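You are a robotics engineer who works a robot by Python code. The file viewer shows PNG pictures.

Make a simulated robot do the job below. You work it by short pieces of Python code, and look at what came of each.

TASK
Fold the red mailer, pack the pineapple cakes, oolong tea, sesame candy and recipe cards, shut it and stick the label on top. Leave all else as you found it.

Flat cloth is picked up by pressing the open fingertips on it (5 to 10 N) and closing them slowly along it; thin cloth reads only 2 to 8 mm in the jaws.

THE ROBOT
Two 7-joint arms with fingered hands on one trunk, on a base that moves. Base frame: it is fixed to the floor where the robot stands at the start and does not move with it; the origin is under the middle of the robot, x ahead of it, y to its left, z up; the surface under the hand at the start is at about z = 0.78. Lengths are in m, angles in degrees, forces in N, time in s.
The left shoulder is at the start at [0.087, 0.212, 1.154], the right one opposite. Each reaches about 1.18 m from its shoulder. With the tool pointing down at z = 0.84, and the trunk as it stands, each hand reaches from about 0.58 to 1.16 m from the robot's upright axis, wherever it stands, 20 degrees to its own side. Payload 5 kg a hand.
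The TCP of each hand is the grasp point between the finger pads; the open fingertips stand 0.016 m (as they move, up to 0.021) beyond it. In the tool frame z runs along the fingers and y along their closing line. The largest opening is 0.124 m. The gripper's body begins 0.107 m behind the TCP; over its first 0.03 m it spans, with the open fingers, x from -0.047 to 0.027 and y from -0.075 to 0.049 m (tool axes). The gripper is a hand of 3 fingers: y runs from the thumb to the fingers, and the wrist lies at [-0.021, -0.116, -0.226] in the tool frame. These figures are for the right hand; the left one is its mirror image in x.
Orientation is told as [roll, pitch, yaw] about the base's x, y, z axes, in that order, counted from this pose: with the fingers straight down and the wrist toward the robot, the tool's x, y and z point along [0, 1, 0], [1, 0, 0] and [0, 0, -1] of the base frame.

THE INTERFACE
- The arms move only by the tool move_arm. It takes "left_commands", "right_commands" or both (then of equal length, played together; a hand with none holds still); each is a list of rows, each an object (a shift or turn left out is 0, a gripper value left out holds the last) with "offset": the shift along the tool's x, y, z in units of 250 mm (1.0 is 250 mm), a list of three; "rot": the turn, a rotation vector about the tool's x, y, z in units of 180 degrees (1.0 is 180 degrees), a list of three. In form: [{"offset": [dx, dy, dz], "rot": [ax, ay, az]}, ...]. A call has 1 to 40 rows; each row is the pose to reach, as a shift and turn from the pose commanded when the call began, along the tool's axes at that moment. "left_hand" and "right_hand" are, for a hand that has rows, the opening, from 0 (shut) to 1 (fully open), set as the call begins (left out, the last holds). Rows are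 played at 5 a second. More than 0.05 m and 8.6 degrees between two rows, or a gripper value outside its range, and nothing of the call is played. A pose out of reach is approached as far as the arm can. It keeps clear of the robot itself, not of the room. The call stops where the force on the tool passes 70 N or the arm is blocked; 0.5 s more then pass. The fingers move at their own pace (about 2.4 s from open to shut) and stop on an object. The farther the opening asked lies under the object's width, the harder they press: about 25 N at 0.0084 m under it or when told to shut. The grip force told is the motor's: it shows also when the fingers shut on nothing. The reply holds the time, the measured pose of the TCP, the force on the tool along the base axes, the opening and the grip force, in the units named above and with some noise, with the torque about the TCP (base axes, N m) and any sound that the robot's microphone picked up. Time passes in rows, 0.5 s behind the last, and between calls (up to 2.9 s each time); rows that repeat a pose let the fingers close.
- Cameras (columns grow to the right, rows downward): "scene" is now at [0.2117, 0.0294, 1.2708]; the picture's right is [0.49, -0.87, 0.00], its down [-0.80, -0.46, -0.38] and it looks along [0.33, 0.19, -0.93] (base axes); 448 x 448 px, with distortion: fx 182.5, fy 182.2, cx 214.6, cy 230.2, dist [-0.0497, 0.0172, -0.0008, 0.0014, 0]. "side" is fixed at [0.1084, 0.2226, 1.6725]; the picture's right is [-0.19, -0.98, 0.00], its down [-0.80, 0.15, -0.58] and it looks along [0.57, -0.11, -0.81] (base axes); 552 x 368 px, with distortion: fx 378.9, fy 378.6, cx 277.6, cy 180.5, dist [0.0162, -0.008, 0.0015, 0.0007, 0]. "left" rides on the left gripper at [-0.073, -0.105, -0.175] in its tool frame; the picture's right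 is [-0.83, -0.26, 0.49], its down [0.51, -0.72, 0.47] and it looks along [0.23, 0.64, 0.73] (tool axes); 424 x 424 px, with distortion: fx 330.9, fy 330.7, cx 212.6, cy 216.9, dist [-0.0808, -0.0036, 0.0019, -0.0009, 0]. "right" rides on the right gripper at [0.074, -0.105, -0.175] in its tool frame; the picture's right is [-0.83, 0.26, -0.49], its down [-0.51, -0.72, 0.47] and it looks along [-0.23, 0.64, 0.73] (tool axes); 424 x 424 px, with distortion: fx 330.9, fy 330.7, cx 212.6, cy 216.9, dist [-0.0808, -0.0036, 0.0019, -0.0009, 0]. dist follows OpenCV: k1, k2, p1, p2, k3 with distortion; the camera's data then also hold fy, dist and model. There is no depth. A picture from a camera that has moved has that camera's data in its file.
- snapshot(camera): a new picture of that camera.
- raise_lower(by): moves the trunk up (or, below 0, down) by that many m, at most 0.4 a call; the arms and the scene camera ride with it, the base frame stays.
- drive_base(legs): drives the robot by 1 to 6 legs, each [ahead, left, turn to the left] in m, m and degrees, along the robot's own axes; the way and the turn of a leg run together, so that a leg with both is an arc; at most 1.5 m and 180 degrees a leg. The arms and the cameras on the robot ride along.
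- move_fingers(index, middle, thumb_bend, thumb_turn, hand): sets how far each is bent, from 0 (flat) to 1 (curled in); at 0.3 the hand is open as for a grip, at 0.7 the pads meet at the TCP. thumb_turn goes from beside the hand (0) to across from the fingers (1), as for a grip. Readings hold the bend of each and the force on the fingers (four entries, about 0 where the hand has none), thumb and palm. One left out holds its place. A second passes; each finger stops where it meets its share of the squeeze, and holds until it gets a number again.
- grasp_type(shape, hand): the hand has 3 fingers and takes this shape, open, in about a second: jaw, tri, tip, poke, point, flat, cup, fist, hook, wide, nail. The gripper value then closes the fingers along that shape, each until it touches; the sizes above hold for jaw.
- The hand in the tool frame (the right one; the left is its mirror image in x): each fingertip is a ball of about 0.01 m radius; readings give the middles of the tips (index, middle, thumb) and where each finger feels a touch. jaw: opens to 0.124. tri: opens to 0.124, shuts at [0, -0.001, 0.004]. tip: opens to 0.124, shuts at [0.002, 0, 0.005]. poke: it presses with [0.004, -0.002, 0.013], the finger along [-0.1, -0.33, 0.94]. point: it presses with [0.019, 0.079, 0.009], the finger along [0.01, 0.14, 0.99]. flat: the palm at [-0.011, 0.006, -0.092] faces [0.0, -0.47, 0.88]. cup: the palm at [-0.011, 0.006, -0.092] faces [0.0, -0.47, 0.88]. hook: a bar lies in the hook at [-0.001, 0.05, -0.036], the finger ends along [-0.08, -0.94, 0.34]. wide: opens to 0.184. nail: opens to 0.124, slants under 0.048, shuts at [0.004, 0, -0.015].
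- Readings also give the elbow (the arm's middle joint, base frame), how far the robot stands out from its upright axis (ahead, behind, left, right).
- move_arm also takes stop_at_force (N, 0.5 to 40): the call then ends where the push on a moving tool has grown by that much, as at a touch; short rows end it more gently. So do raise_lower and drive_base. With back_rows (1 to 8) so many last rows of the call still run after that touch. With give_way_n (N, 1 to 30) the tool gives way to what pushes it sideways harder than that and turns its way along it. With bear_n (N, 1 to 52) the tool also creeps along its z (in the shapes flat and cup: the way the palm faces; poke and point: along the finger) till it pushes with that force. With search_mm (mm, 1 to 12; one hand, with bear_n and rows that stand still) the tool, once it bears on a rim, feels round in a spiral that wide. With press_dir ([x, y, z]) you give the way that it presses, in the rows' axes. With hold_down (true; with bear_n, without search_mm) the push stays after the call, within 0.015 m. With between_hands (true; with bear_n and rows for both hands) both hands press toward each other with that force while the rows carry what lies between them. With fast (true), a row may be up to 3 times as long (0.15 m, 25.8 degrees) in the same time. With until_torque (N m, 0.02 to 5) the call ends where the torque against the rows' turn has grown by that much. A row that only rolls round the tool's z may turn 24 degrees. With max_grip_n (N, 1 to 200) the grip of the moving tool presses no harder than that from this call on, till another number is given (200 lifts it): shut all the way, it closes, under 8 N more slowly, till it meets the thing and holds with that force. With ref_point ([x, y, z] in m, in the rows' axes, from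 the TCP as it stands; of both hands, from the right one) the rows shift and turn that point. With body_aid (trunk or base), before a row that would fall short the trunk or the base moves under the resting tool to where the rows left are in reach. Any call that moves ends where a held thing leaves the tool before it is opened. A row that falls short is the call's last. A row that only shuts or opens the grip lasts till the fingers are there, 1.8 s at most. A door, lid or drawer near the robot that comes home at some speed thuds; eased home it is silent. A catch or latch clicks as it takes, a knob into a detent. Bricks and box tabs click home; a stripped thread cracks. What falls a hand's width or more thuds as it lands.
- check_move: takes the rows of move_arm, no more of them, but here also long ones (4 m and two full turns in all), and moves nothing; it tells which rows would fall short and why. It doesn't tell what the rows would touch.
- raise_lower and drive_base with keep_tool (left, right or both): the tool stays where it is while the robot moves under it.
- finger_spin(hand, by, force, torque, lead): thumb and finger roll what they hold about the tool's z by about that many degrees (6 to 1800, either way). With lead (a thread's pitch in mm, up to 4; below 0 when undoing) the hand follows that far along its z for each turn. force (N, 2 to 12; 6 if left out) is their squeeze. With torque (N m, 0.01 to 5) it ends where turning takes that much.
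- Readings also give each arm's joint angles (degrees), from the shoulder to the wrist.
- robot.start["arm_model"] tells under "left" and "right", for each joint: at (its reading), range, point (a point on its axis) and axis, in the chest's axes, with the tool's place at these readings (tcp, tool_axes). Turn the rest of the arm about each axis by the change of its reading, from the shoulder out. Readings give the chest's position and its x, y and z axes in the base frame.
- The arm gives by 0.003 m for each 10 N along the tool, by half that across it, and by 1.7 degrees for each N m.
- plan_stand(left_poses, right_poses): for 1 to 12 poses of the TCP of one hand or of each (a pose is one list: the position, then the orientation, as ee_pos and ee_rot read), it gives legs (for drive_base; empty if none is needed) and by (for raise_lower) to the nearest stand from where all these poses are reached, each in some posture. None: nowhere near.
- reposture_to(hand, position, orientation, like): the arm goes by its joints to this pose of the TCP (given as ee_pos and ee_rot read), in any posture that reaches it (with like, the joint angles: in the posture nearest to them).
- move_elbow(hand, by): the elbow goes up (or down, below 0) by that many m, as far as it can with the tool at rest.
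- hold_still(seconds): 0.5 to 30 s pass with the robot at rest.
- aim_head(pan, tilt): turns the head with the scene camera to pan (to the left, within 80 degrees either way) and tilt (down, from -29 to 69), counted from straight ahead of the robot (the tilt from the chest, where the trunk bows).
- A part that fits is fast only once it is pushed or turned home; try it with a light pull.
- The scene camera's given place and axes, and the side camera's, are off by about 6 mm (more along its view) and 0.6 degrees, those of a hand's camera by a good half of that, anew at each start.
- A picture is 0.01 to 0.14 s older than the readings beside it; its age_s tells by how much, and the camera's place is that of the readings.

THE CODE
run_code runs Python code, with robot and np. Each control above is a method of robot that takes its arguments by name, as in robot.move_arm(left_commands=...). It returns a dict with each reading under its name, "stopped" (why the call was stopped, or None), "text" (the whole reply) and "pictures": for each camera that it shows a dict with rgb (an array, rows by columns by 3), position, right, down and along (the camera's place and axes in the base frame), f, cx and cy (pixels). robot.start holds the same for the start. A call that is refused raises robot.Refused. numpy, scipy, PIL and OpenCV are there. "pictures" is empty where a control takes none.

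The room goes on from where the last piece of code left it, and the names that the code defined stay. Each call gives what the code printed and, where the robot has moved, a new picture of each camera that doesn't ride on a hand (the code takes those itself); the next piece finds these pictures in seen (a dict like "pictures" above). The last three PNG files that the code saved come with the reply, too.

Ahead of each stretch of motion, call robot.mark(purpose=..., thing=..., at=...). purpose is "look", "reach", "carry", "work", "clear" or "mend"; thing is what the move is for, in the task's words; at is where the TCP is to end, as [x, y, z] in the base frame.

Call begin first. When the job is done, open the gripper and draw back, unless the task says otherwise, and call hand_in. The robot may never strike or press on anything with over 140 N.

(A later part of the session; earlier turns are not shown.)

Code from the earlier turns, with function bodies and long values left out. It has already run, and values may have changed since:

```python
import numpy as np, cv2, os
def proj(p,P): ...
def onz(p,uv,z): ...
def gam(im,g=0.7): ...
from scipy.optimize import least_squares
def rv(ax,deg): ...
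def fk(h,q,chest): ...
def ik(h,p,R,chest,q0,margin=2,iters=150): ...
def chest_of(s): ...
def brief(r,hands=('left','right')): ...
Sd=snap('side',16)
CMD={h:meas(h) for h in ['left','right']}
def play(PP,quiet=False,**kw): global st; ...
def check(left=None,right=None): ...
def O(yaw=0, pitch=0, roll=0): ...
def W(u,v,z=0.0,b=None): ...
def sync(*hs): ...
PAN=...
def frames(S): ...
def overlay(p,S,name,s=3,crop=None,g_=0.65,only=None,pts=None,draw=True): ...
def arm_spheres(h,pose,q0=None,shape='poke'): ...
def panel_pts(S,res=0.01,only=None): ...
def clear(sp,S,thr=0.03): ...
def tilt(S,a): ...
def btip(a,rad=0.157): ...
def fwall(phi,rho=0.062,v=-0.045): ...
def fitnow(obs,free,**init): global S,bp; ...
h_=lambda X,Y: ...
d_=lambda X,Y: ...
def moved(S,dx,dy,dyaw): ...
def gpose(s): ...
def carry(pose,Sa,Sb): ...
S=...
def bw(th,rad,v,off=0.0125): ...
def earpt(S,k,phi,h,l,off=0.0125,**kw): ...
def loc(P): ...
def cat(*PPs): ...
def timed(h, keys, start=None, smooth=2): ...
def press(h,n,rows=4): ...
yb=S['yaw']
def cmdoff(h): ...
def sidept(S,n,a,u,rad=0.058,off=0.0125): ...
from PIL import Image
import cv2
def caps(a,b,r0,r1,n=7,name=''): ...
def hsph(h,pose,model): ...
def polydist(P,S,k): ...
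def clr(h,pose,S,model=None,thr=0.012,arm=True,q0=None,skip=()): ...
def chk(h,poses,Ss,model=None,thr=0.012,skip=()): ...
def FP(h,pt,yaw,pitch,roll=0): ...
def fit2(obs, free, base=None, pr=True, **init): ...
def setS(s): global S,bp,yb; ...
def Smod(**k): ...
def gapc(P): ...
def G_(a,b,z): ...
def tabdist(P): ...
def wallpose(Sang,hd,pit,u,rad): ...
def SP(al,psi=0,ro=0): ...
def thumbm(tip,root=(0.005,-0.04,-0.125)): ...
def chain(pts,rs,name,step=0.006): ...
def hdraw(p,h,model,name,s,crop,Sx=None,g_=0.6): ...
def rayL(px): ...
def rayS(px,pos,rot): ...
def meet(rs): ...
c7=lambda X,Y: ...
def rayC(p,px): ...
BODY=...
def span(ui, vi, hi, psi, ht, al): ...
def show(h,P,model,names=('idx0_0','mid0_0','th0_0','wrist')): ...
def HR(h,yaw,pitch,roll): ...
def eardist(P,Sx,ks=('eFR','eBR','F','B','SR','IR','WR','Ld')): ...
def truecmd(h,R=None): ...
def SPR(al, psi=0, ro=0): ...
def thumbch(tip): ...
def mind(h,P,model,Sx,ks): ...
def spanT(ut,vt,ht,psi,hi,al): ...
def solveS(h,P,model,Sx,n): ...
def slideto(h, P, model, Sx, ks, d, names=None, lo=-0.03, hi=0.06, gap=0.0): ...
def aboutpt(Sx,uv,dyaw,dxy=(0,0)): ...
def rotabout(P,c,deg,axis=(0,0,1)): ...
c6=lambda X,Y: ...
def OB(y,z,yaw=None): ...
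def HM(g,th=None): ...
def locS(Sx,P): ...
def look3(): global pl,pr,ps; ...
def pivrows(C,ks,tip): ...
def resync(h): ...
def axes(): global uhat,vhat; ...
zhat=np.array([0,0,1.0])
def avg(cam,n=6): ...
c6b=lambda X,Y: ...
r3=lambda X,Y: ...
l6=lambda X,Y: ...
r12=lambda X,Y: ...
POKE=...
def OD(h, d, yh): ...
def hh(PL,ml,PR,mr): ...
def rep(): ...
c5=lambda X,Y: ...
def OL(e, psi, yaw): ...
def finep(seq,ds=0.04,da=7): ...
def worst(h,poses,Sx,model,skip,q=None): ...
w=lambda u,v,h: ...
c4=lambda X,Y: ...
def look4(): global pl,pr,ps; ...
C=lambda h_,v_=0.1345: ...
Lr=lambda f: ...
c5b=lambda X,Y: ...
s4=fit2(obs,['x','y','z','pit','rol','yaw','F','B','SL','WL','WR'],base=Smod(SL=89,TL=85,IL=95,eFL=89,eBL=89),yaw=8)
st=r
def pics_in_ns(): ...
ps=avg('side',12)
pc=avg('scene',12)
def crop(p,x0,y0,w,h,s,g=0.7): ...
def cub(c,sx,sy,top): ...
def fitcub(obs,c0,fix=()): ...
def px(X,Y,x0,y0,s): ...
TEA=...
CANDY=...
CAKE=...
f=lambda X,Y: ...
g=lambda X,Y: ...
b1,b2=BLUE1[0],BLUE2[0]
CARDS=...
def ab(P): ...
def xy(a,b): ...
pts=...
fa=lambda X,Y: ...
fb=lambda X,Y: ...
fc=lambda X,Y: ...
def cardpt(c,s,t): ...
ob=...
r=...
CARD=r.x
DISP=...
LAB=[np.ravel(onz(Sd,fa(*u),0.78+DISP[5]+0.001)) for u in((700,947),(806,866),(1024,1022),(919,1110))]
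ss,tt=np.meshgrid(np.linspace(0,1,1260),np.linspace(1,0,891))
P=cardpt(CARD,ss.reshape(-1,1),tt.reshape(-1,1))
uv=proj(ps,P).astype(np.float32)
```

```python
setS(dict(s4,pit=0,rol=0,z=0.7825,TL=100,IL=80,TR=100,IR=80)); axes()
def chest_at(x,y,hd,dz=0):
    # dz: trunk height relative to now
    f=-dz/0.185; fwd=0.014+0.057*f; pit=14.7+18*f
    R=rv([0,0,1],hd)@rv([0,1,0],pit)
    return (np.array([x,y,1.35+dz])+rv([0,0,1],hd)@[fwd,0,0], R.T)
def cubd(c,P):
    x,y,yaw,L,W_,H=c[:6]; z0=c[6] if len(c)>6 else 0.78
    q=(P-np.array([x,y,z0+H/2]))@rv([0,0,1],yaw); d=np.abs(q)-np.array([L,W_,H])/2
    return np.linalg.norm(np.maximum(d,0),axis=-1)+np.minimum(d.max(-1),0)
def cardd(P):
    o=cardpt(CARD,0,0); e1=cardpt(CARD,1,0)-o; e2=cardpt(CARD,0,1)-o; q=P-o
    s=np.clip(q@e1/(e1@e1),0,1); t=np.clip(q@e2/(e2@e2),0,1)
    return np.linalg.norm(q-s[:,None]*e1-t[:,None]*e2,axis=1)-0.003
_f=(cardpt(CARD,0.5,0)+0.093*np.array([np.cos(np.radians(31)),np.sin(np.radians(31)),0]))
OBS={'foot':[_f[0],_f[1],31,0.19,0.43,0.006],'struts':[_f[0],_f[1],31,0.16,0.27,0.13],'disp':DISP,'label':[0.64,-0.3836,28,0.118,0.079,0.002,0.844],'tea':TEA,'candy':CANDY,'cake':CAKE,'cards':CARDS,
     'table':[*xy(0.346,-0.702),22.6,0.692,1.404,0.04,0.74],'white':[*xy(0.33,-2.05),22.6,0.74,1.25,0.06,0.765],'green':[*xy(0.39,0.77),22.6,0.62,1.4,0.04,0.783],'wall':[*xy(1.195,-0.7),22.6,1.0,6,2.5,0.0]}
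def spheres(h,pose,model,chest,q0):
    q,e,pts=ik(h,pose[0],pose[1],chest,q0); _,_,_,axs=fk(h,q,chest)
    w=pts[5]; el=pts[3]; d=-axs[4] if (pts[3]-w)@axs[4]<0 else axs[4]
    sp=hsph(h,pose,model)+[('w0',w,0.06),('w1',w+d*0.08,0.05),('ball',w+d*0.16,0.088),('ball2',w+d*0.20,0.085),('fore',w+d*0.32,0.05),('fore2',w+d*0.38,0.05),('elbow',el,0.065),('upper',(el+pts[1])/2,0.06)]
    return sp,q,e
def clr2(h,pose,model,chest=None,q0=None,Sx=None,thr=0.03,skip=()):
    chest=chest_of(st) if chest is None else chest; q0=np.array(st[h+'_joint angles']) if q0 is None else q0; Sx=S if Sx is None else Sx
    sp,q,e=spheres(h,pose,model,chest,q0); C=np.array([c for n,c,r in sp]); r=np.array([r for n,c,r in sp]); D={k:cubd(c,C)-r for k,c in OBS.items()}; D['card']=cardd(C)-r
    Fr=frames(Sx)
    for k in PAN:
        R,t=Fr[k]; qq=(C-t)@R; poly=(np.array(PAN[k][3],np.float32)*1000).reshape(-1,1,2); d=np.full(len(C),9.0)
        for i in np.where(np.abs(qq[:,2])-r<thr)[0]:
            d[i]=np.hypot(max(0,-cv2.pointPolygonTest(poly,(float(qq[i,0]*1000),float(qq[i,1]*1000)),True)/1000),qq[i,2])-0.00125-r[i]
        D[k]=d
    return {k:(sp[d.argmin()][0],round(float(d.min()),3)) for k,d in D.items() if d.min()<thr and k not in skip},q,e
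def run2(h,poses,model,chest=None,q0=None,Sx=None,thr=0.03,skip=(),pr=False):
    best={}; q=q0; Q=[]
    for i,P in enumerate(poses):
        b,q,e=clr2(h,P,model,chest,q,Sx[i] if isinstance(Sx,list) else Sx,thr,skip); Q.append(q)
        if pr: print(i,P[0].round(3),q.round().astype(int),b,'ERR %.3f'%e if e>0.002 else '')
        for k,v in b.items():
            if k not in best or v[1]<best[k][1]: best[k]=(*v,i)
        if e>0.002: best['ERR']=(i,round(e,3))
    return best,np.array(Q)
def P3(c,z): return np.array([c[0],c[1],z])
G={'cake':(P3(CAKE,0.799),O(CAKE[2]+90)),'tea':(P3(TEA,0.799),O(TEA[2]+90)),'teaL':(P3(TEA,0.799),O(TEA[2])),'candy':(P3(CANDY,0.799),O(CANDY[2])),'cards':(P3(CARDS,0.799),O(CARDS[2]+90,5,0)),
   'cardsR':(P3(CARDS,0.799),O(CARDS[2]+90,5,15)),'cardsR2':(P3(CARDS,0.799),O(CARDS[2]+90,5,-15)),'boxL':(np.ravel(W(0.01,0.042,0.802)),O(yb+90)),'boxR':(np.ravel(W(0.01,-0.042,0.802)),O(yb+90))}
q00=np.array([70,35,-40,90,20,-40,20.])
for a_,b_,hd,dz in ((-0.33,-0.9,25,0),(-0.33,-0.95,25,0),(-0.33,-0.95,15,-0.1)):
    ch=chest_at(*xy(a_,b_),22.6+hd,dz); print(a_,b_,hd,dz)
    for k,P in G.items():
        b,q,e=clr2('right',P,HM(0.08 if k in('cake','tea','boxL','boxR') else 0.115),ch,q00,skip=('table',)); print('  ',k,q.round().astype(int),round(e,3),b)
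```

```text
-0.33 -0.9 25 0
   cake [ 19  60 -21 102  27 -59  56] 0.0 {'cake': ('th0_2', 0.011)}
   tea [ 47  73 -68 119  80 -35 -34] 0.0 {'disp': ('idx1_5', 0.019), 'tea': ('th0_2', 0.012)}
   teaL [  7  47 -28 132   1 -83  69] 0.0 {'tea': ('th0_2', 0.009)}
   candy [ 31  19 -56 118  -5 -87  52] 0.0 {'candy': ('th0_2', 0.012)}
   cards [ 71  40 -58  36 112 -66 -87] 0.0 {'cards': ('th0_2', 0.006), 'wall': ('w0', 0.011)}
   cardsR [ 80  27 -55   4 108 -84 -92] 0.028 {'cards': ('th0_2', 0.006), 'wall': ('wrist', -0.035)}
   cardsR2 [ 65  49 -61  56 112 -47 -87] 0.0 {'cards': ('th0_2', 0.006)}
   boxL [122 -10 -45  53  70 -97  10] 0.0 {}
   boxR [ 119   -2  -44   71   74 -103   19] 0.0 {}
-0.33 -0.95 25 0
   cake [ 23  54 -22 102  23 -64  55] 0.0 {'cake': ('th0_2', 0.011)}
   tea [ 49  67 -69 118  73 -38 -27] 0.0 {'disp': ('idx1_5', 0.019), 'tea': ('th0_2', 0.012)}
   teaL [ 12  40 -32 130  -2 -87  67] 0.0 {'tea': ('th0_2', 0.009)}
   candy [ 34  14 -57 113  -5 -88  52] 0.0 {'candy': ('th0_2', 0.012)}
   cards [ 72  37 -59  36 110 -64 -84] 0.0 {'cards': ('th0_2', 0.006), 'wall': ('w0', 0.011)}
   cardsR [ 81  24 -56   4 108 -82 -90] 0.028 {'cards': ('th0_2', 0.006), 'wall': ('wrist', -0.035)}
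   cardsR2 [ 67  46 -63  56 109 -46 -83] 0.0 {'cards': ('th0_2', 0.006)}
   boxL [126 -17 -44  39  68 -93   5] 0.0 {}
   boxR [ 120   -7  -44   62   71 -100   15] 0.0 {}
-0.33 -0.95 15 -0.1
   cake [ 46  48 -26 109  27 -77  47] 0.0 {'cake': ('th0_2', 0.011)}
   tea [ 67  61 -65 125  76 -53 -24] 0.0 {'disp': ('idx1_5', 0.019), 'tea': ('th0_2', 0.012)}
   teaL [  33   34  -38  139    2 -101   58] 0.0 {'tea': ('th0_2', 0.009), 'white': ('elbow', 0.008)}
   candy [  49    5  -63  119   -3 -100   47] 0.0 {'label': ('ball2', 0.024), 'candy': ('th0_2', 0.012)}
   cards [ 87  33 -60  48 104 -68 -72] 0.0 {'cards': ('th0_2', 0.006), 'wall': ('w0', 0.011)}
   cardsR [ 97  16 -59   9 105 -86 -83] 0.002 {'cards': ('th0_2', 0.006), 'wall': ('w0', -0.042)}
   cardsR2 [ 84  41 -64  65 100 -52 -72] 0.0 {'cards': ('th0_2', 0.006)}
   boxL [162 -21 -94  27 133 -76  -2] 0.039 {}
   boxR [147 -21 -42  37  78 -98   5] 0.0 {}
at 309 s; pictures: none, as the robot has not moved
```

```python
def basep(): return np.array(st['robot x, y, heading'],float)
def leg_to(x,y,hd,b0=None):
    b0=basep() if b0 is None else b0; th=np.radians(hd-b0[2]); d=(rv([0,0,1],-b0[2])@[x-b0[0],y-b0[1],0])[:2]
    A=np.eye(2) if abs(th)<1e-6 else np.array([[np.sin(th)/th,-(1-np.cos(th))/th],[(1-np.cos(th))/th,np.sin(th)/th]])
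    l=np.linalg.solve(A,d); return [round(float(l[0]),4),round(float(l[1]),4),round(float(hd-b0[2]),2)]
def along_leg(leg,t,b0=None):
    b0=basep() if b0 is None else b0; th=np.radians(leg[2])*t
    A=np.eye(2) if abs(th)<1e-6 else np.array([[np.sin(th)/th,-(1-np.cos(th))/th],[(1-np.cos(th))/th,np.sin(th)/th]])
    d=rv([0,0,1],b0[2])[:2,:2]@A@(np.array(leg[:2])*t); return np.array([b0[0]+d[0],b0[1]+d[1],b0[2]+leg[2]*t])
def ride(P,b0,b1):
    R=rv([0,0,1],b1[2]-b0[2]); return (R@(P[0]-[b0[0],b0[1],0])+[b1[0],b1[1],0],R@P[1])
def simdrive(leg,poses,models,qs,n=16,thr=0.08):
    b0=basep(); ch0=chest_of(st)
    for h,P in poses.items():
        best={}
        for i in range(n+1):
            b=along_leg(leg,i/n); c=ride((np.array(ch0[0]),np.array(ch0[1]).T),b0,b)
            bb,q,e=clr2(h,ride(P,b0,b),models[h],(c[0],c[1].T),qs[h],thr=thr)
            for k,v in bb.items():
                if k not in best or v[1]<best[k][1]: best[k]=(*v,i)
        print(h,best)
resync('right'); resync('left'); print(CMD['right'][0],CMD['left'][0])
b0=basep(); RB=rv([0,0,1],b0[2])
def rel(ah,lf,z): return RB@[ah,lf,0]+[b0[0],b0[1],z]
pL,RL=CMD['left']; pR,RR=CMD['right']
Lrest=(rel(0.45,0.33,0.99),O(-35,10)); Rtrav=(rel(0.50,-0.36,0.98),O(0,5))
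PLs=timed('left',[(3,(pL,RL)),(7,(pL+[0,0,0.085],RL)),(9,(pL+[-0.02,0.03,0.13],RL)),(19,Lrest)])
PRs=timed('right',[(2,(pR,RR)),(5,(pR+[-0.01,-0.03,0.06],RR)),(19,Rtrav)])
bl,QL=run2('left',PLs,HM(0.04)); br,QR=run2('right',PRs,POKE)
print(bl,QL[-1].round()); print(br,QR[-1].round()); print(min(hh(a,HM(0.04),b,POKE) for a,b in zip(PLs,PRs)))
STAND=(*xy(-0.335,-0.87),45.0); LEG=leg_to(*STAND); print(STAND,LEG,[ab(along_leg(LEG,t)).round(2).tolist() for t in (0,.25,.5,.75,1)])
simdrive(LEG,{'left':Lrest,'right':Rtrav},{'left':HM(0.04),'right':HM(0.124)},{'left':QL[-1],'right':QR[-1]})
print(ab(ride(Rtrav,b0,STAND)[0]),ab(ride(Lrest,b0,STAND)[0]))
check(left=PLs,right=PRs)
```

```text
[0.42478929 0.10106268 0.86652626] [0.49124929 0.12370906 0.80587531]
{'table': ('th0_0', 0.01, 0), 'base': ('idx0_0', 0.009, 0), 'eFL': ('idx0_0', 0.019, 0), 'eBL': ('th0_0', 0.018, 0), 'SL': ('th0_0', 0.015, 3), 'TL': ('idx0_0', 0.013, 5), 'IL': ('idx0_0', 0.013, 0)} [ 32.  99. -48. 137.  49. -18.  30.]
{'F': ('th1_4', -0.002, 0), 'eFL': ('idx0_0', -0.003, 0), 'SL': ('idx0_0', 0.001, 0), 'TL': ('idx0_0', -0.007, 0), 'IL': ('idx0_0', -0.007, 0)} [  90.   89. -100.  137.   30.  -53.   71.]
(0.02, 'palm', 'mid0_8')
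(np.float64(0.2376879968543146), np.float64(-0.6368866620055811), 45.0) [0.09, -0.9116, 44.5] [[-0.42, 0.02], [-0.47, -0.21], [-0.47, -0.43], [-0.42, -0.66], [-0.34, -0.87]]
left {}
right {}
[ 0.26420908 -1.01334742] [-0.04387616 -0.39392552]
left : every row is in reach
left fingertips at the last pose, as now bent (base frame): [[0.268, 0.468, 0.988], [0.281, 0.487, 0.985], [0.253, 0.488, 0.986]]
right : every row is in reach
right fingertips at the last pose, as now bent (base frame): [[0.318, -0.2, 0.981], [0.309, -0.217, 1.042], [0.309, -0.196, 1.035]]
at 309 s; pictures: scene, side
```

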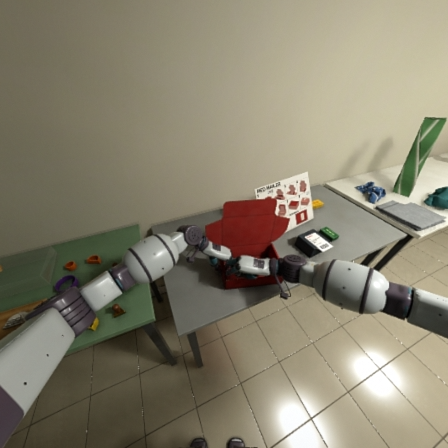

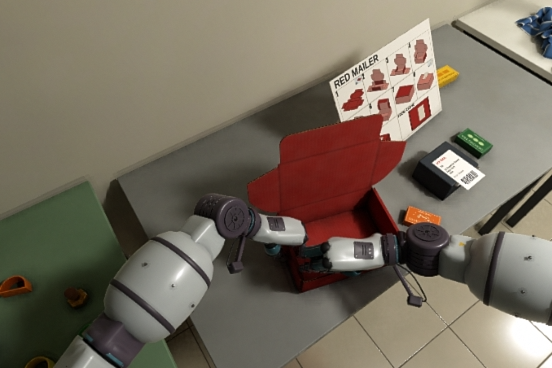

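```python
Lrest=(rel(0.50,0.44,0.96),O(-40,15)); Rtrav=(rel(0.52,-0.40,0.97),O(0,10))
PLs=timed('left',[(3,(pL,RL)),(7,(pL+[0,0,0.085],RL)),(9,(pL+[-0.02,0.035,0.125],RL)),(18,Lrest)])
PRs=timed('right',[(2,(pR+[0,0,0.002],RR)),(5,(pR+[-0.01,-0.035,0.06],RR)),(18,Rtrav)])
bl,QL=run2('left',PLs,HM(0.04)); br,QR=run2('right',PRs,POKE)
print(bl,QL[-1].round()); print(br,QR[-1].round()); print(min(hh(a,HM(0.04),b,POKE) for a,b in zip(PLs,PRs)))
robot.mark(purpose='clear',thing='red mailer',at=Lrest[0].round(3).tolist())
r=play({'left':PLs,'right':PRs},left_hand=0.34)
look4()
```

```text
Traceback (most recent call last):
  File "code191", line 2, in <module>
    PLs=timed('left',[(3,(pL,RL)),(7,(pL+[0,0,0.085],RL)),(9,(pL+[-0.02,0.035,0.125],RL)),(18,Lrest)])
  File "code50", line 11, in timed
    assert mx<0.05 and ma<8.6,(h,mx,ma)
           ^^^^^^^^^^^^^^^^^^
AssertionError: ('left', np.float64(0.051633807269096964), np.float64(5.220525097764383))
at 309 s; pictures: none, as the robot has not moved
```

```python
PLs=timed('left',[(3,(pL,RL)),(7,(pL+[0,0,0.085],RL)),(9,(pL+[-0.02,0.035,0.125],RL)),(19,Lrest)])
PRs=timed('right',[(2,(pR+[0,0,0.002],RR)),(5,(pR+[-0.01,-0.035,0.06],RR)),(19,Rtrav)])
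bl,QL=run2('left',PLs,HM(0.04)); br,QR=run2('right',PRs,POKE)
print(bl,QL[-1].round()); print(br,QR[-1].round()); d=min(hh(a,HM(0.04),b,POKE) for a,b in zip(PLs,PRs)); print(d)
assert d[0]>0.012 and 'ERR' not in bl and 'ERR' not in br
robot.mark(purpose='clear',thing='red mailer',at=Lrest[0].round(3).tolist())
r=play({'left':PLs,'right':PRs},left_hand=0.34)
look4()
```

```text
{'table': ('th0_0', 0.01, 0), 'base': ('idx0_0', 0.009, 0), 'eFL': ('idx0_0', 0.019, 0), 'eBL': ('th0_0', 0.018, 0), 'SL': ('th0_0', 0.015, 3), 'TL': ('idx0_0', 0.013, 5), 'IL': ('idx0_0', 0.013, 0)} [ 36.  99. -55. 118. 145. -14. -73.]
{'F': ('th1_4', -0.001, 0), 'eFL': ('idx0_0', -0.003, 0), 'SL': ('idx0_0', 0.001, 0), 'TL': ('idx0_0', -0.007, 0), 'IL': ('idx0_0', -0.007, 0)} [ 65.  91. -78. 133.  22. -45.  74.]
(0.02, 'palm', 'mid0_8')
t 313.4 stopped: None
left pos [0.3081, 0.5911, 0.9609] rot [0.1, -14.7, -39.8] F [-0.2, -0.2, -0.1] T [0.0, 0.01, -0.02] gap 0.0431 gf 0.0 ff [0.1, 0.1, 0.1, 0.0, 0.0, 0.0] 
   q [39.4, 98.8, -57.7, 118.7, 141.1, -13.3, -69.1] elbow [-0.1583, 0.8401, 1.3914]
right pos [0.3376, -0.2448, 0.9757] rot [-0.9, -9.8, 0.5] F [-0.6, 1.1, 0.6] T [0.02, 0.05, 0.04] gap 0.0001 gf 0.1 ff [0.0, 0.1, 0.1, 0.0, 0.1, 0.0] 
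   q [73.1, 91.2, -84.8, 134.2, 23.6, -46.1, 72.5] elbow [-0.1226, -0.5387, 1.3381]
  >> left joints allow a turn about the tool's z of: [170.0, -60.0]
  >> right joints allow a turn about the tool's z of: [110.0, -30.0]
at 313 s; pictures: scene, side, a.png, c.png
```

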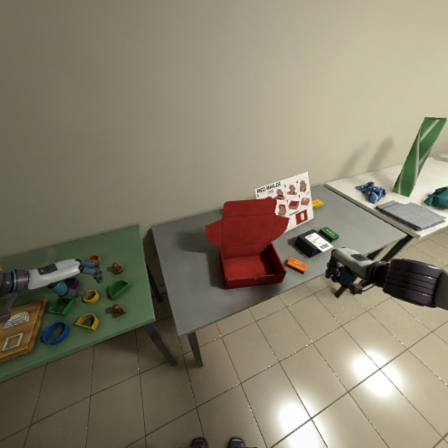

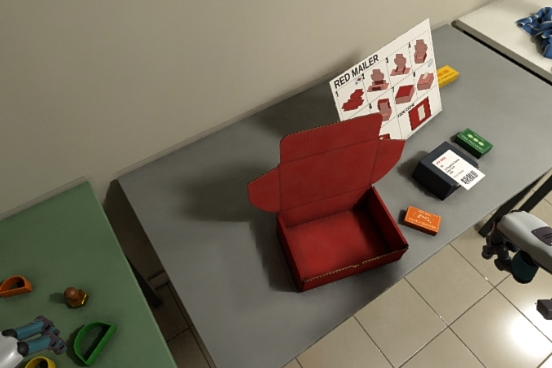

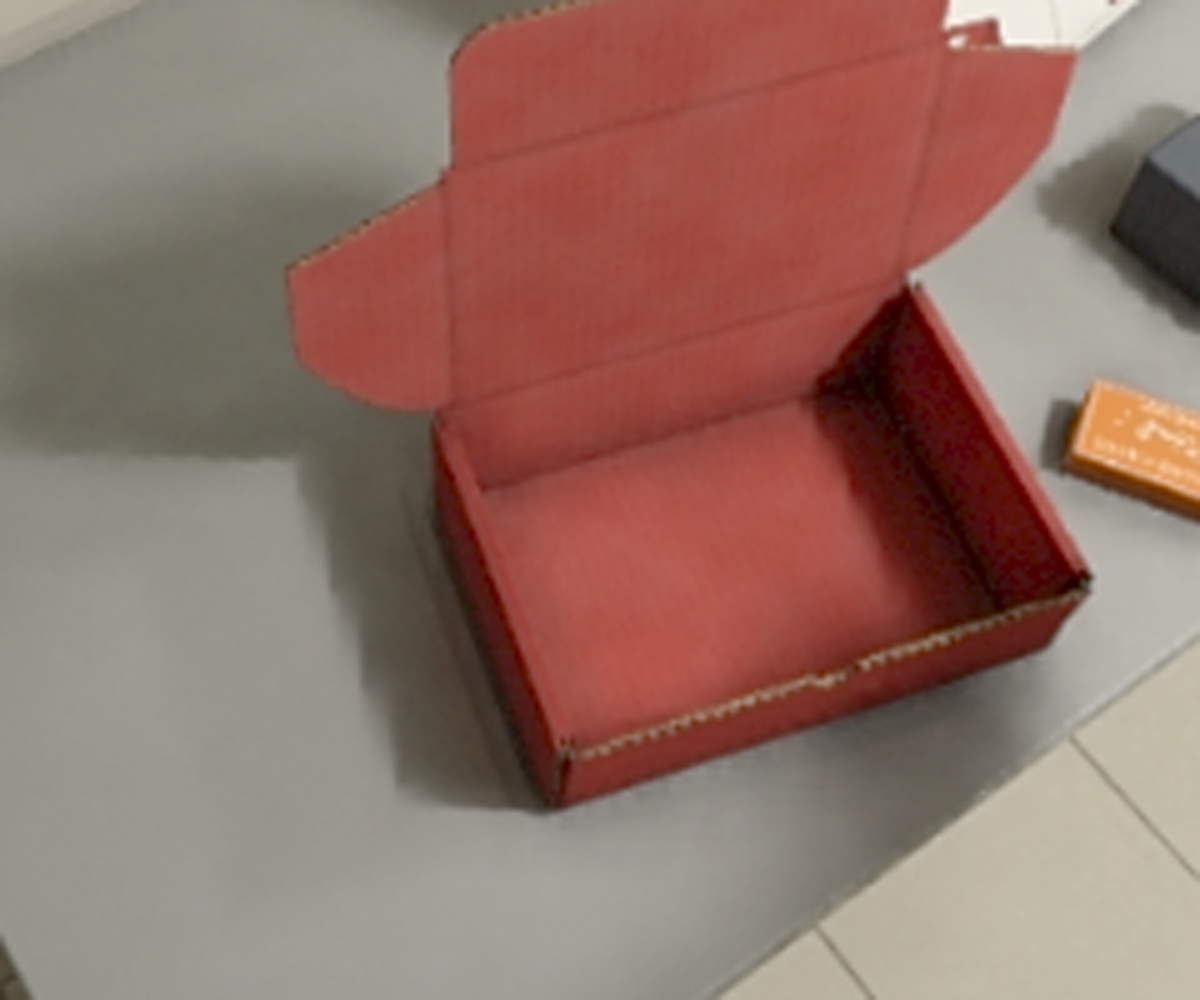

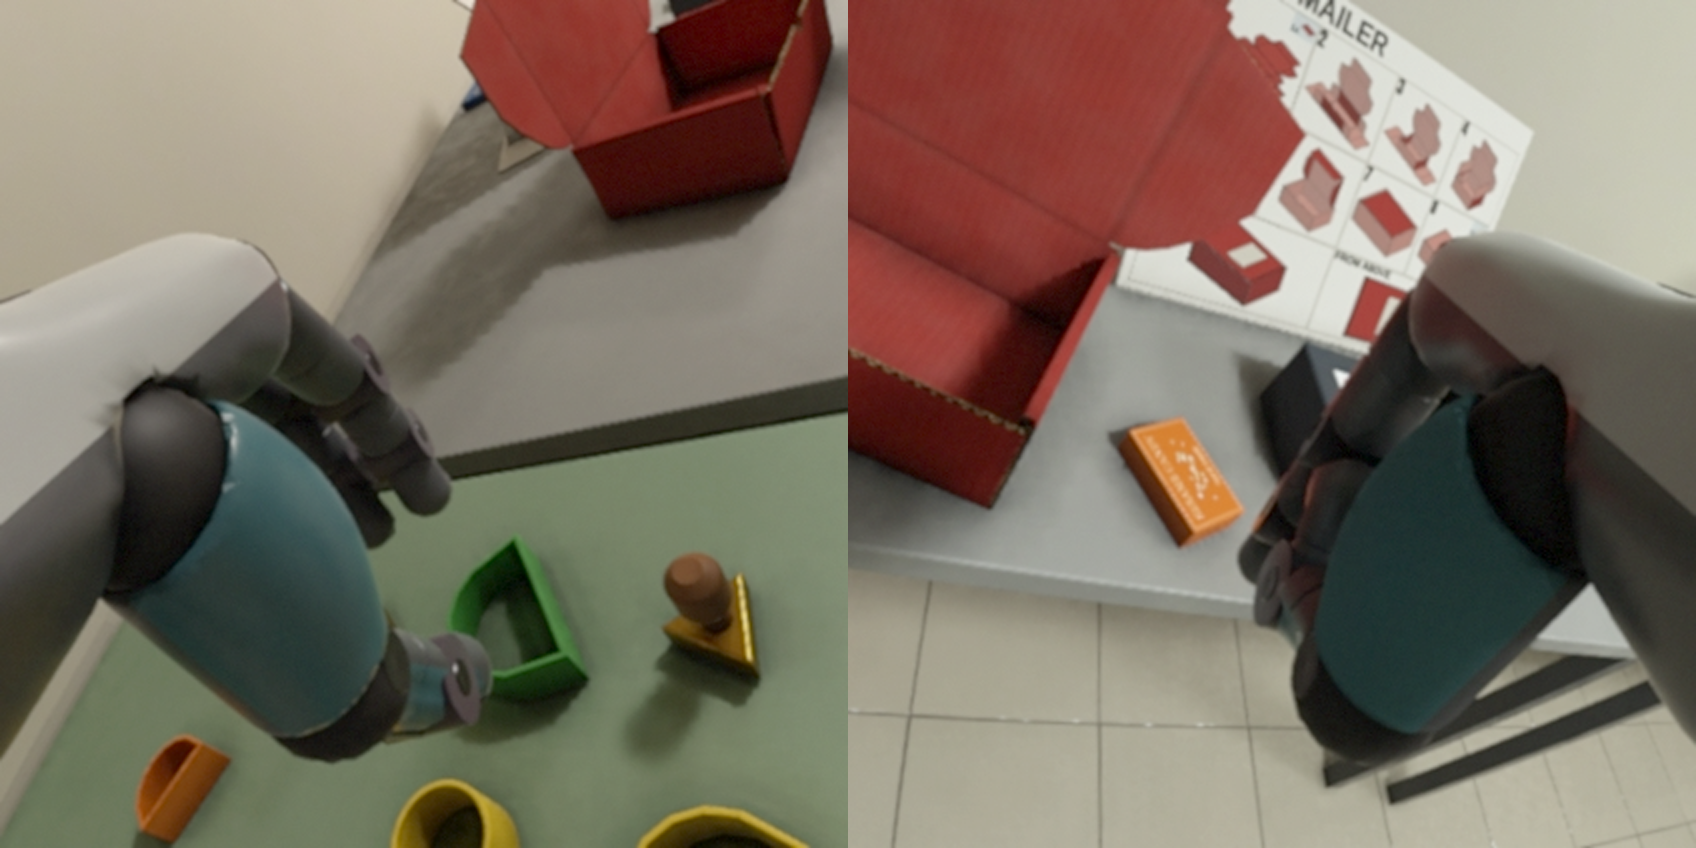

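```python
for k,v in PAN.items(): print(k,v[0],np.round(v[1],4).tolist() if v[1] is not None else None,v[2],np.round(v[3],4).tolist())
ps=avg('side',8); pc=avg('scene',8); PS1,PC1,PL1,PR1=ps,pc,avg('left',4),avg('right',4)
overlay(ps,S,'a.png',6,(235,100,435,305),0.55)
overlay(PL1,S,'b.png',4,(200,0,424,130),0.55)
```

```text
base None None None [[-0.0866, -0.1302], [0.0866, -0.1302], [0.0866, 0.1302], [-0.0866, 0.1302]]
F base [-0.0866, 0.0] (0, 1, 0) [[-0.0866, 0.1273], [-0.1696, 0.1273], [-0.1696, 0.011], [-0.1586, 0.0], [-0.1696, -0.011], [-0.1696, -0.1273], [-0.0866, -0.1273]]
B base [0.0866, 0.0] (0, -1, 0) [[0.0866, -0.1273], [0.1696, -0.1273], [0.1696, 0.1273], [0.0866, 0.1273]]
eFL F [0.0, 0.1273] (1, 0, 0) [[-0.167, 0.1273], [-0.1635, 0.186], [-0.152, 0.209], [-0.094, 0.209], [-0.0895, 0.204], [-0.0895, 0.1273]]
eFR F [0.0, -0.1273] (-1, 0, 0) [[-0.0895, -0.1273], [-0.0895, -0.204], [-0.094, -0.209], [-0.152, -0.209], [-0.1635, -0.186], [-0.167, -0.1273]]
eBL B [0.0, 0.1273] (1, 0, 0) [[0.0895, 0.1273], [0.0895, 0.204], [0.094, 0.209], [0.152, 0.209], [0.1635, 0.186], [0.167, 0.1273]]
eBR B [0.0, -0.1273] (-1, 0, 0) [[0.167, -0.1273], [0.1635, -0.186], [0.152, -0.209], [0.094, -0.209], [0.0895, -0.204], [0.0895, -0.1273]]
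Ld B [0.1696, 0.0] (0, -1, 0) [[0.1696, -0.1195], [0.339, -0.1195], [0.339, 0.1195], [0.1696, 0.1195]]
WL Ld [0.0, 0.1195] (1, 0, 0) [[0.172, 0.1195], [0.178, 0.14], [0.195, 0.162], [0.22, 0.181], [0.245, 0.1935], [0.305, 0.1935], [0.331, 0.1195]]
WR Ld [0.0, -0.1195] (-1, 0, 0) [[0.331, -0.1195], [0.305, -0.1935], [0.245, -0.1935], [0.22, -0.181], [0.195, -0.162], [0.178, -0.14], [0.172, -0.1195]]
Tk Ld [0.339, 0.0] (0, -1, 0) [[0.339, -0.1146], [0.398, -0.1146], [0.41, -0.109], [0.4155, -0.097], [0.4155, 0.097], [0.41, 0.109], [0.398, 0.1146], [0.339, 0.1146]]
SL base [0.0, 0.1302] (1, 0, 0) [[0.0875, 0.1302], [0.0875, 0.2145], [-0.0875, 0.2145], [-0.0875, 0.1302]]
TL SL [0.0, 0.2145] (1, 0, 0) [[0.084, 0.2145], [0.084, 0.2225], [-0.084, 0.2225], [-0.084, 0.2145]]
IL TL [0.0, 0.2225] (1, 0, 0) [[0.084, 0.2225], [0.081, 0.3015], [-0.081, 0.3015], [-0.084, 0.2225]]
SR base [0.0, -0.1302] (-1, 0, 0) [[-0.0875, -0.1302], [-0.0875, -0.2145], [0.0875, -0.2145], [0.0875, -0.1302]]
TR SR [0.0, -0.2145] (-1, 0, 0) [[-0.084, -0.2145], [-0.084, -0.2225], [0.084, -0.2225], [0.084, -0.2145]]
IR TR [0.0, -0.2225] (-1, 0, 0) [[-0.084, -0.2225], [-0.081, -0.3015], [0.081, -0.3015], [0.084, -0.2225]]
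at 313 s; pictures: a.png, b.png
```

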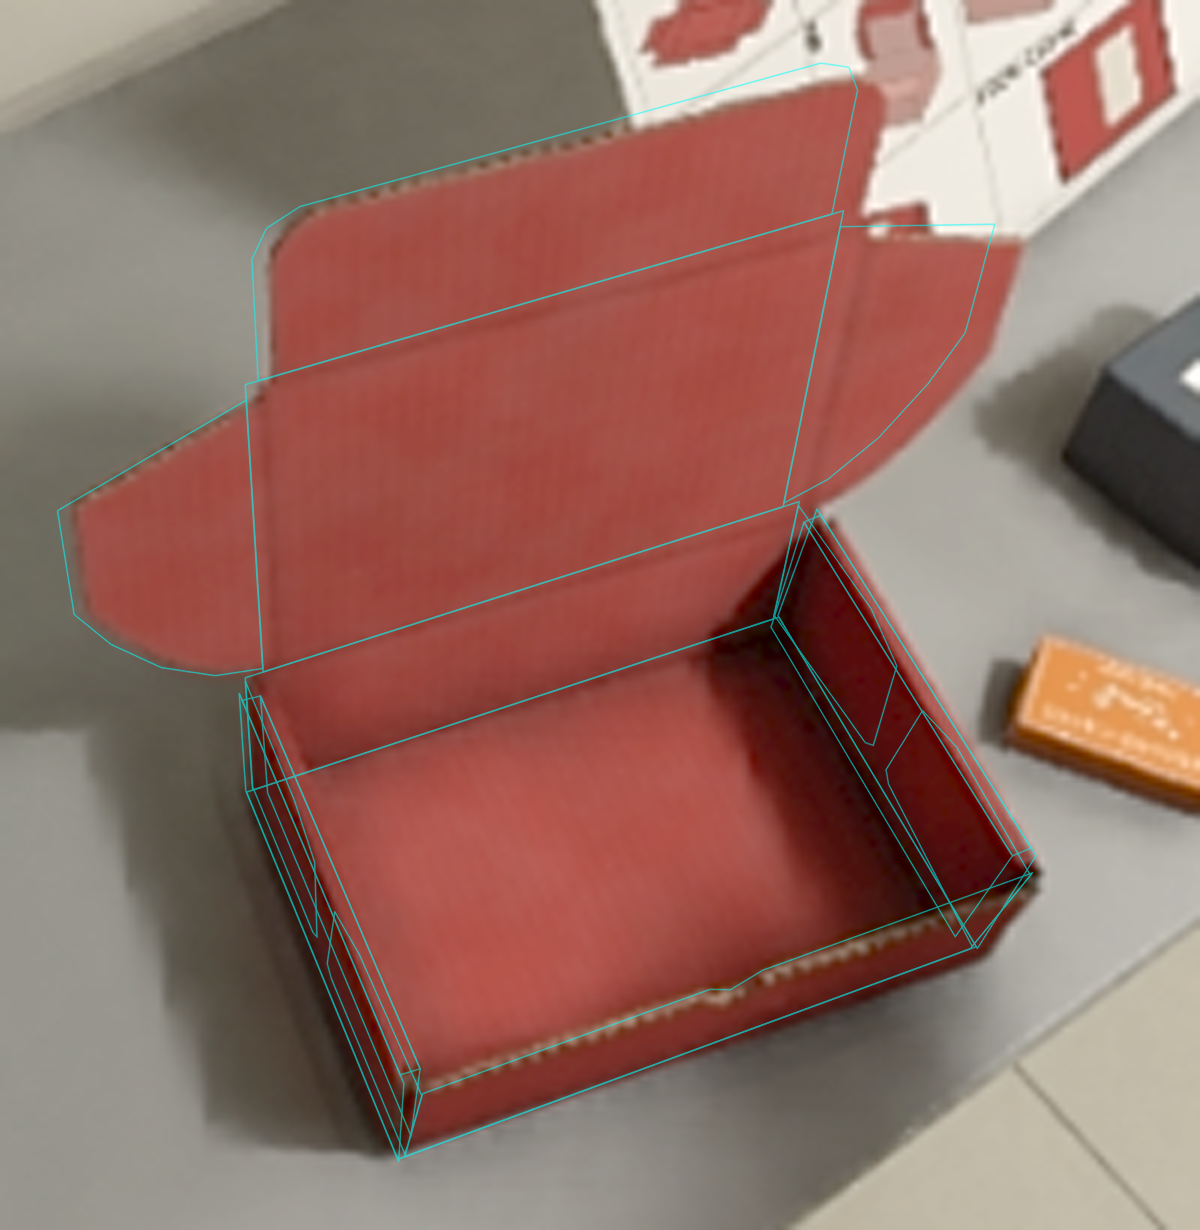

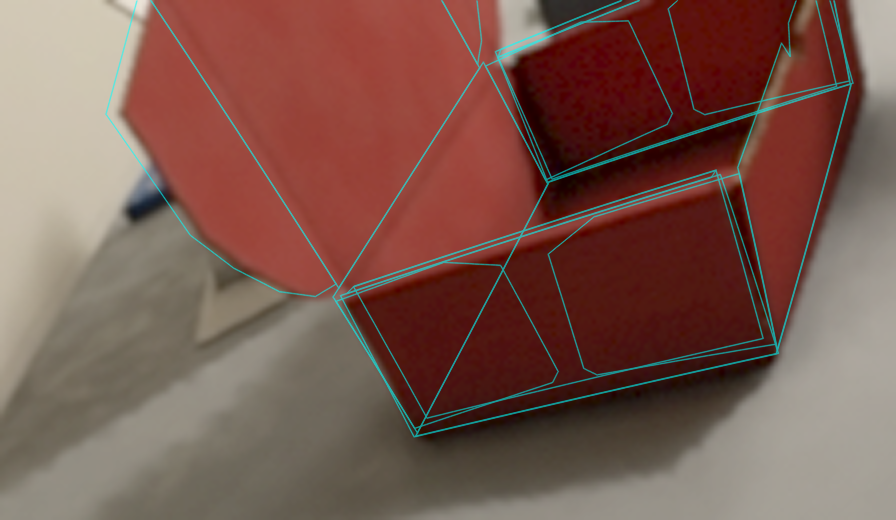

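```python
fa=lambda X,Y:px(X,Y,235,100,6); fb=lambda X,Y:px(X,Y,200,0,4)
ob=[(ps,fa(403,1157),'base',-0.0866,0.1302),(ps,fa(986,958),'base',-0.0866,-0.1302),(ps,fa(415,1092),'F',-0.1696,0.1273),(ps,fa(1036,886),'F',-0.1696,-0.1273),(ps,fa(722,1000),'F',-0.1586,0),
 (ps,fa(75,505),'WL',0.305,0.1935),(ps,fa(1026,240),'WR',0.305,-0.1935),(ps,fa(266,384),'Ld',0.339,0.1195),(ps,fa(870,222),'Ld',0.339,-0.1195),(ps,fa(275,668),'Ld',0.1696,0.1195),(ps,fa(808,512),'Ld',0.1696,-0.1195),
 (PL1,fb(420,438),'base',0.0866,0.1302),(PL1,fb(775,360),'base',-0.0866,0.1302),(PL1,fb(120,114),'WL',0.305,0.1935),(PL1,fb(866,95),'base',-0.0866,-0.1302)]
s5=fit2(ob,['x','y','yaw','F','B','Ld'],S,WL=0,WR=0,Tk=0); setS(s5); axes()
LEG=leg_to(*STAND)
simdrive(LEG,{'left':CMD['left'],'right':CMD['right']},{'left':HM(0.04),'right':HM(0.124)},{h:np.array(st[h+'_joint angles']) for h in('left','right')})
Pe=ride(CMD['right'],basep(),STAND); print(LEG,ab(Pe[0]))
robot.mark(purpose='reach',thing='pineapple cakes',at=[round(CAKE[0],3),round(CAKE[1],3),0.8])
r=robot.grasp_type(shape='jaw',hand='right'); st=r
r=robot.drive_base(legs=[LEG]); st=r; brief(r); print(r['robot x, y, heading'],r['chest position'],r['stands out'])
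sync()
```

```text
{'x': 0.5025, 'y': -0.0062, 'yaw': 7.3825, 'F': 86.4392, 'B': 84.7789, 'Ld': 0.0932} res [-1.1, 0.2, -0.3, 0.6, 0.8, -0.3, 0.6, 0.0, 1.7, -0.8, -0.8, -0.3, -0.1, 0.7, -0.6, 0.4, -0.1, 0.6, -0.1, 0.1, -1.1, 0.7, -0.6, -1.9, -0.1, -1.5, -2.8, -1.3, -0.3, -3.9]
left {}
right {'card': ('idx0_0', 0.078, 16)}
[0.09, -0.9116, 44.5] [ 0.29789152 -1.04276668]
t 322.8 stopped: None
left pos [0.2842, 0.0206, 0.9604] rot [0.1, -14.7, 3.9] F [0.0, 0.3, -0.2] T [0.02, 0.01, -0.02] gap 0.0431 gf 0.1 ff [0.1, 0.0, 0.0, 0.1, 0.1, 0.0] 
   q [39.3, 98.8, -57.6, 118.7, 140.9, -13.4, -68.8] elbow [-0.2272, -0.1195, 1.3924]
right pos [0.8818, -0.5619, 0.9758] rot [-1.0, -9.8, 44.1] F [-0.5, 0.6, 0.3] T [-0.01, -0.02, 0.0] gap 0.1187 gf 0.1 ff [0.0, 0.1, 0.0, 0.1, 0.0, 0.0] 
   q [73.1, 91.1, -84.8, 134.1, 23.6, -46.2, 72.4] elbow [0.751, -1.0972, 1.3361]
  >> cut short: leg 1
[0.2306, -0.6382, 44.0] [0.2401, -0.6274, 1.3493] [0.61, 0.26, 0.768, 0.772]
at 323 s; pictures: scene, side
```

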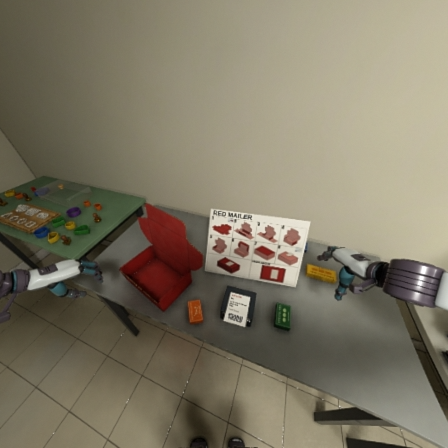

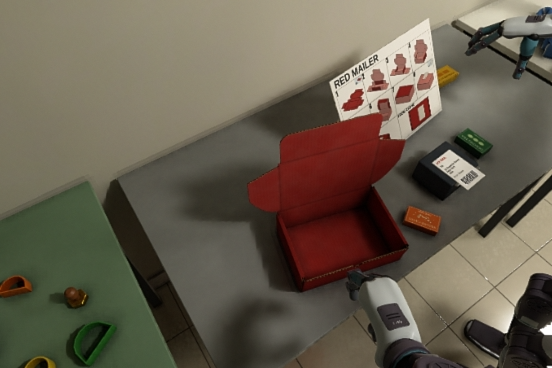

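```python
print(r['text'][:200],'...',r['text'][-500:]); print({k:v for k,v in r.items() if 'cut' in k or 'leg' in k})
pc=avg('scene',8); pr=avg('right',4); PC2,PR2=pc,pr
def cubpts(c): return np.array([cub(c,sx,sy,t) for sx in(-1,1) for sy in(-1,1) for t in(0,1)])
allp=np.vstack([cubpts(c) for c in(CAKE,TEA,CANDY,CARDS,DISP)])
overlay(pc,S,'a.png',6,(110,190,360,345),0.6,pts=allp)
overlay(pr,S,'b.png',2.5,None,0.6,pts=allp,draw=False)
```

```text
time_s: 322.8
left_ee_pos: [0.2842, 0.0206, 0.9604]
left_ee_rot: [0.1, -14.7, 3.9]
left_ft_force: [0.0, 0.3, -0.2]
left_ft_torque: [0.02, 0.01, -0.02]
left_finger_gap: 0.0431
left_gripper_force: 0.1
l ... ps: [[0.0092, 0.0719, 0.0041], [-0.0148, 0.0712, 0.0045], [0.0002, -0.0725, 0.0014]]
right_joint angles: [73.1, 91.1, -84.8, 134.1, 23.6, -46.2, 72.4]
right_elbow: [0.751, -1.0972, 1.3361]
trunk travel left (down, up): [-0.528, 0.036]
robot x, y, heading: [0.2306, -0.6382, 44.0]
stands out: [0.61, 0.26, 0.768, 0.772]
chest position: [0.2401, -0.6274, 1.3493]
chest axes: [[0.6951, 0.6725, -0.2544], [-0.6954, 0.7186, -0.0003], [0.1826, 0.1771, 0.9671]]
head pan, tilt: [-0.1, 42.1]
cut short: leg 1
{'cut short': 'leg 1'}
at 323 s; pictures: a.png, b.png
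```

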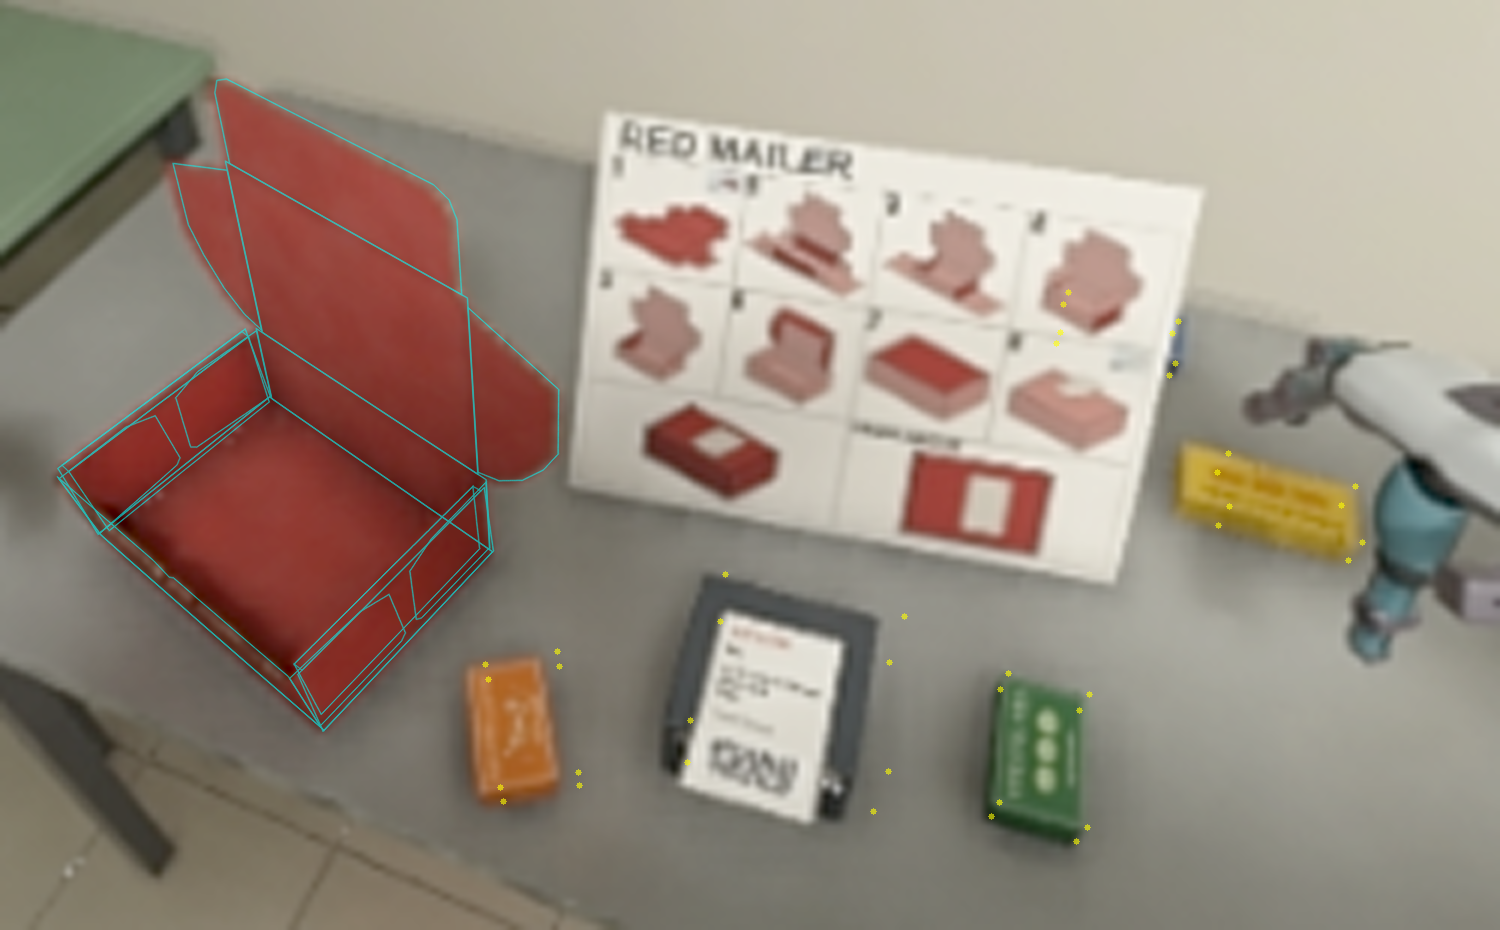

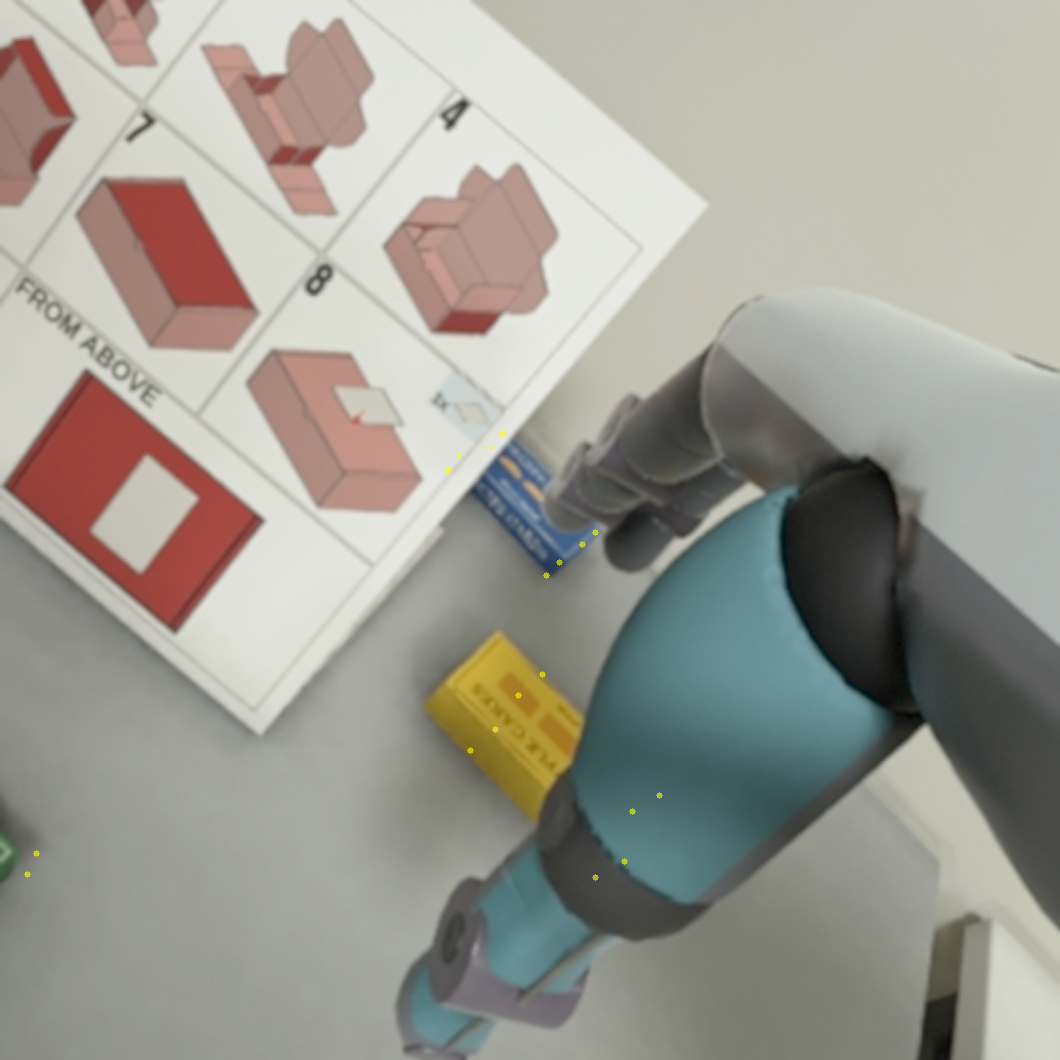

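```python
A=np.hstack([crop(PC2,300,255,45,40,14),crop(PC2,262,297,40,40,14),crop(PC2,176,292,40,40,14)])
Image.fromarray(A).save('a.png')
Image.fromarray(crop(PR2,160,160,100,180,7)).save('b.png')
```

```text
at 323 s; pictures: a.png, b.png
```

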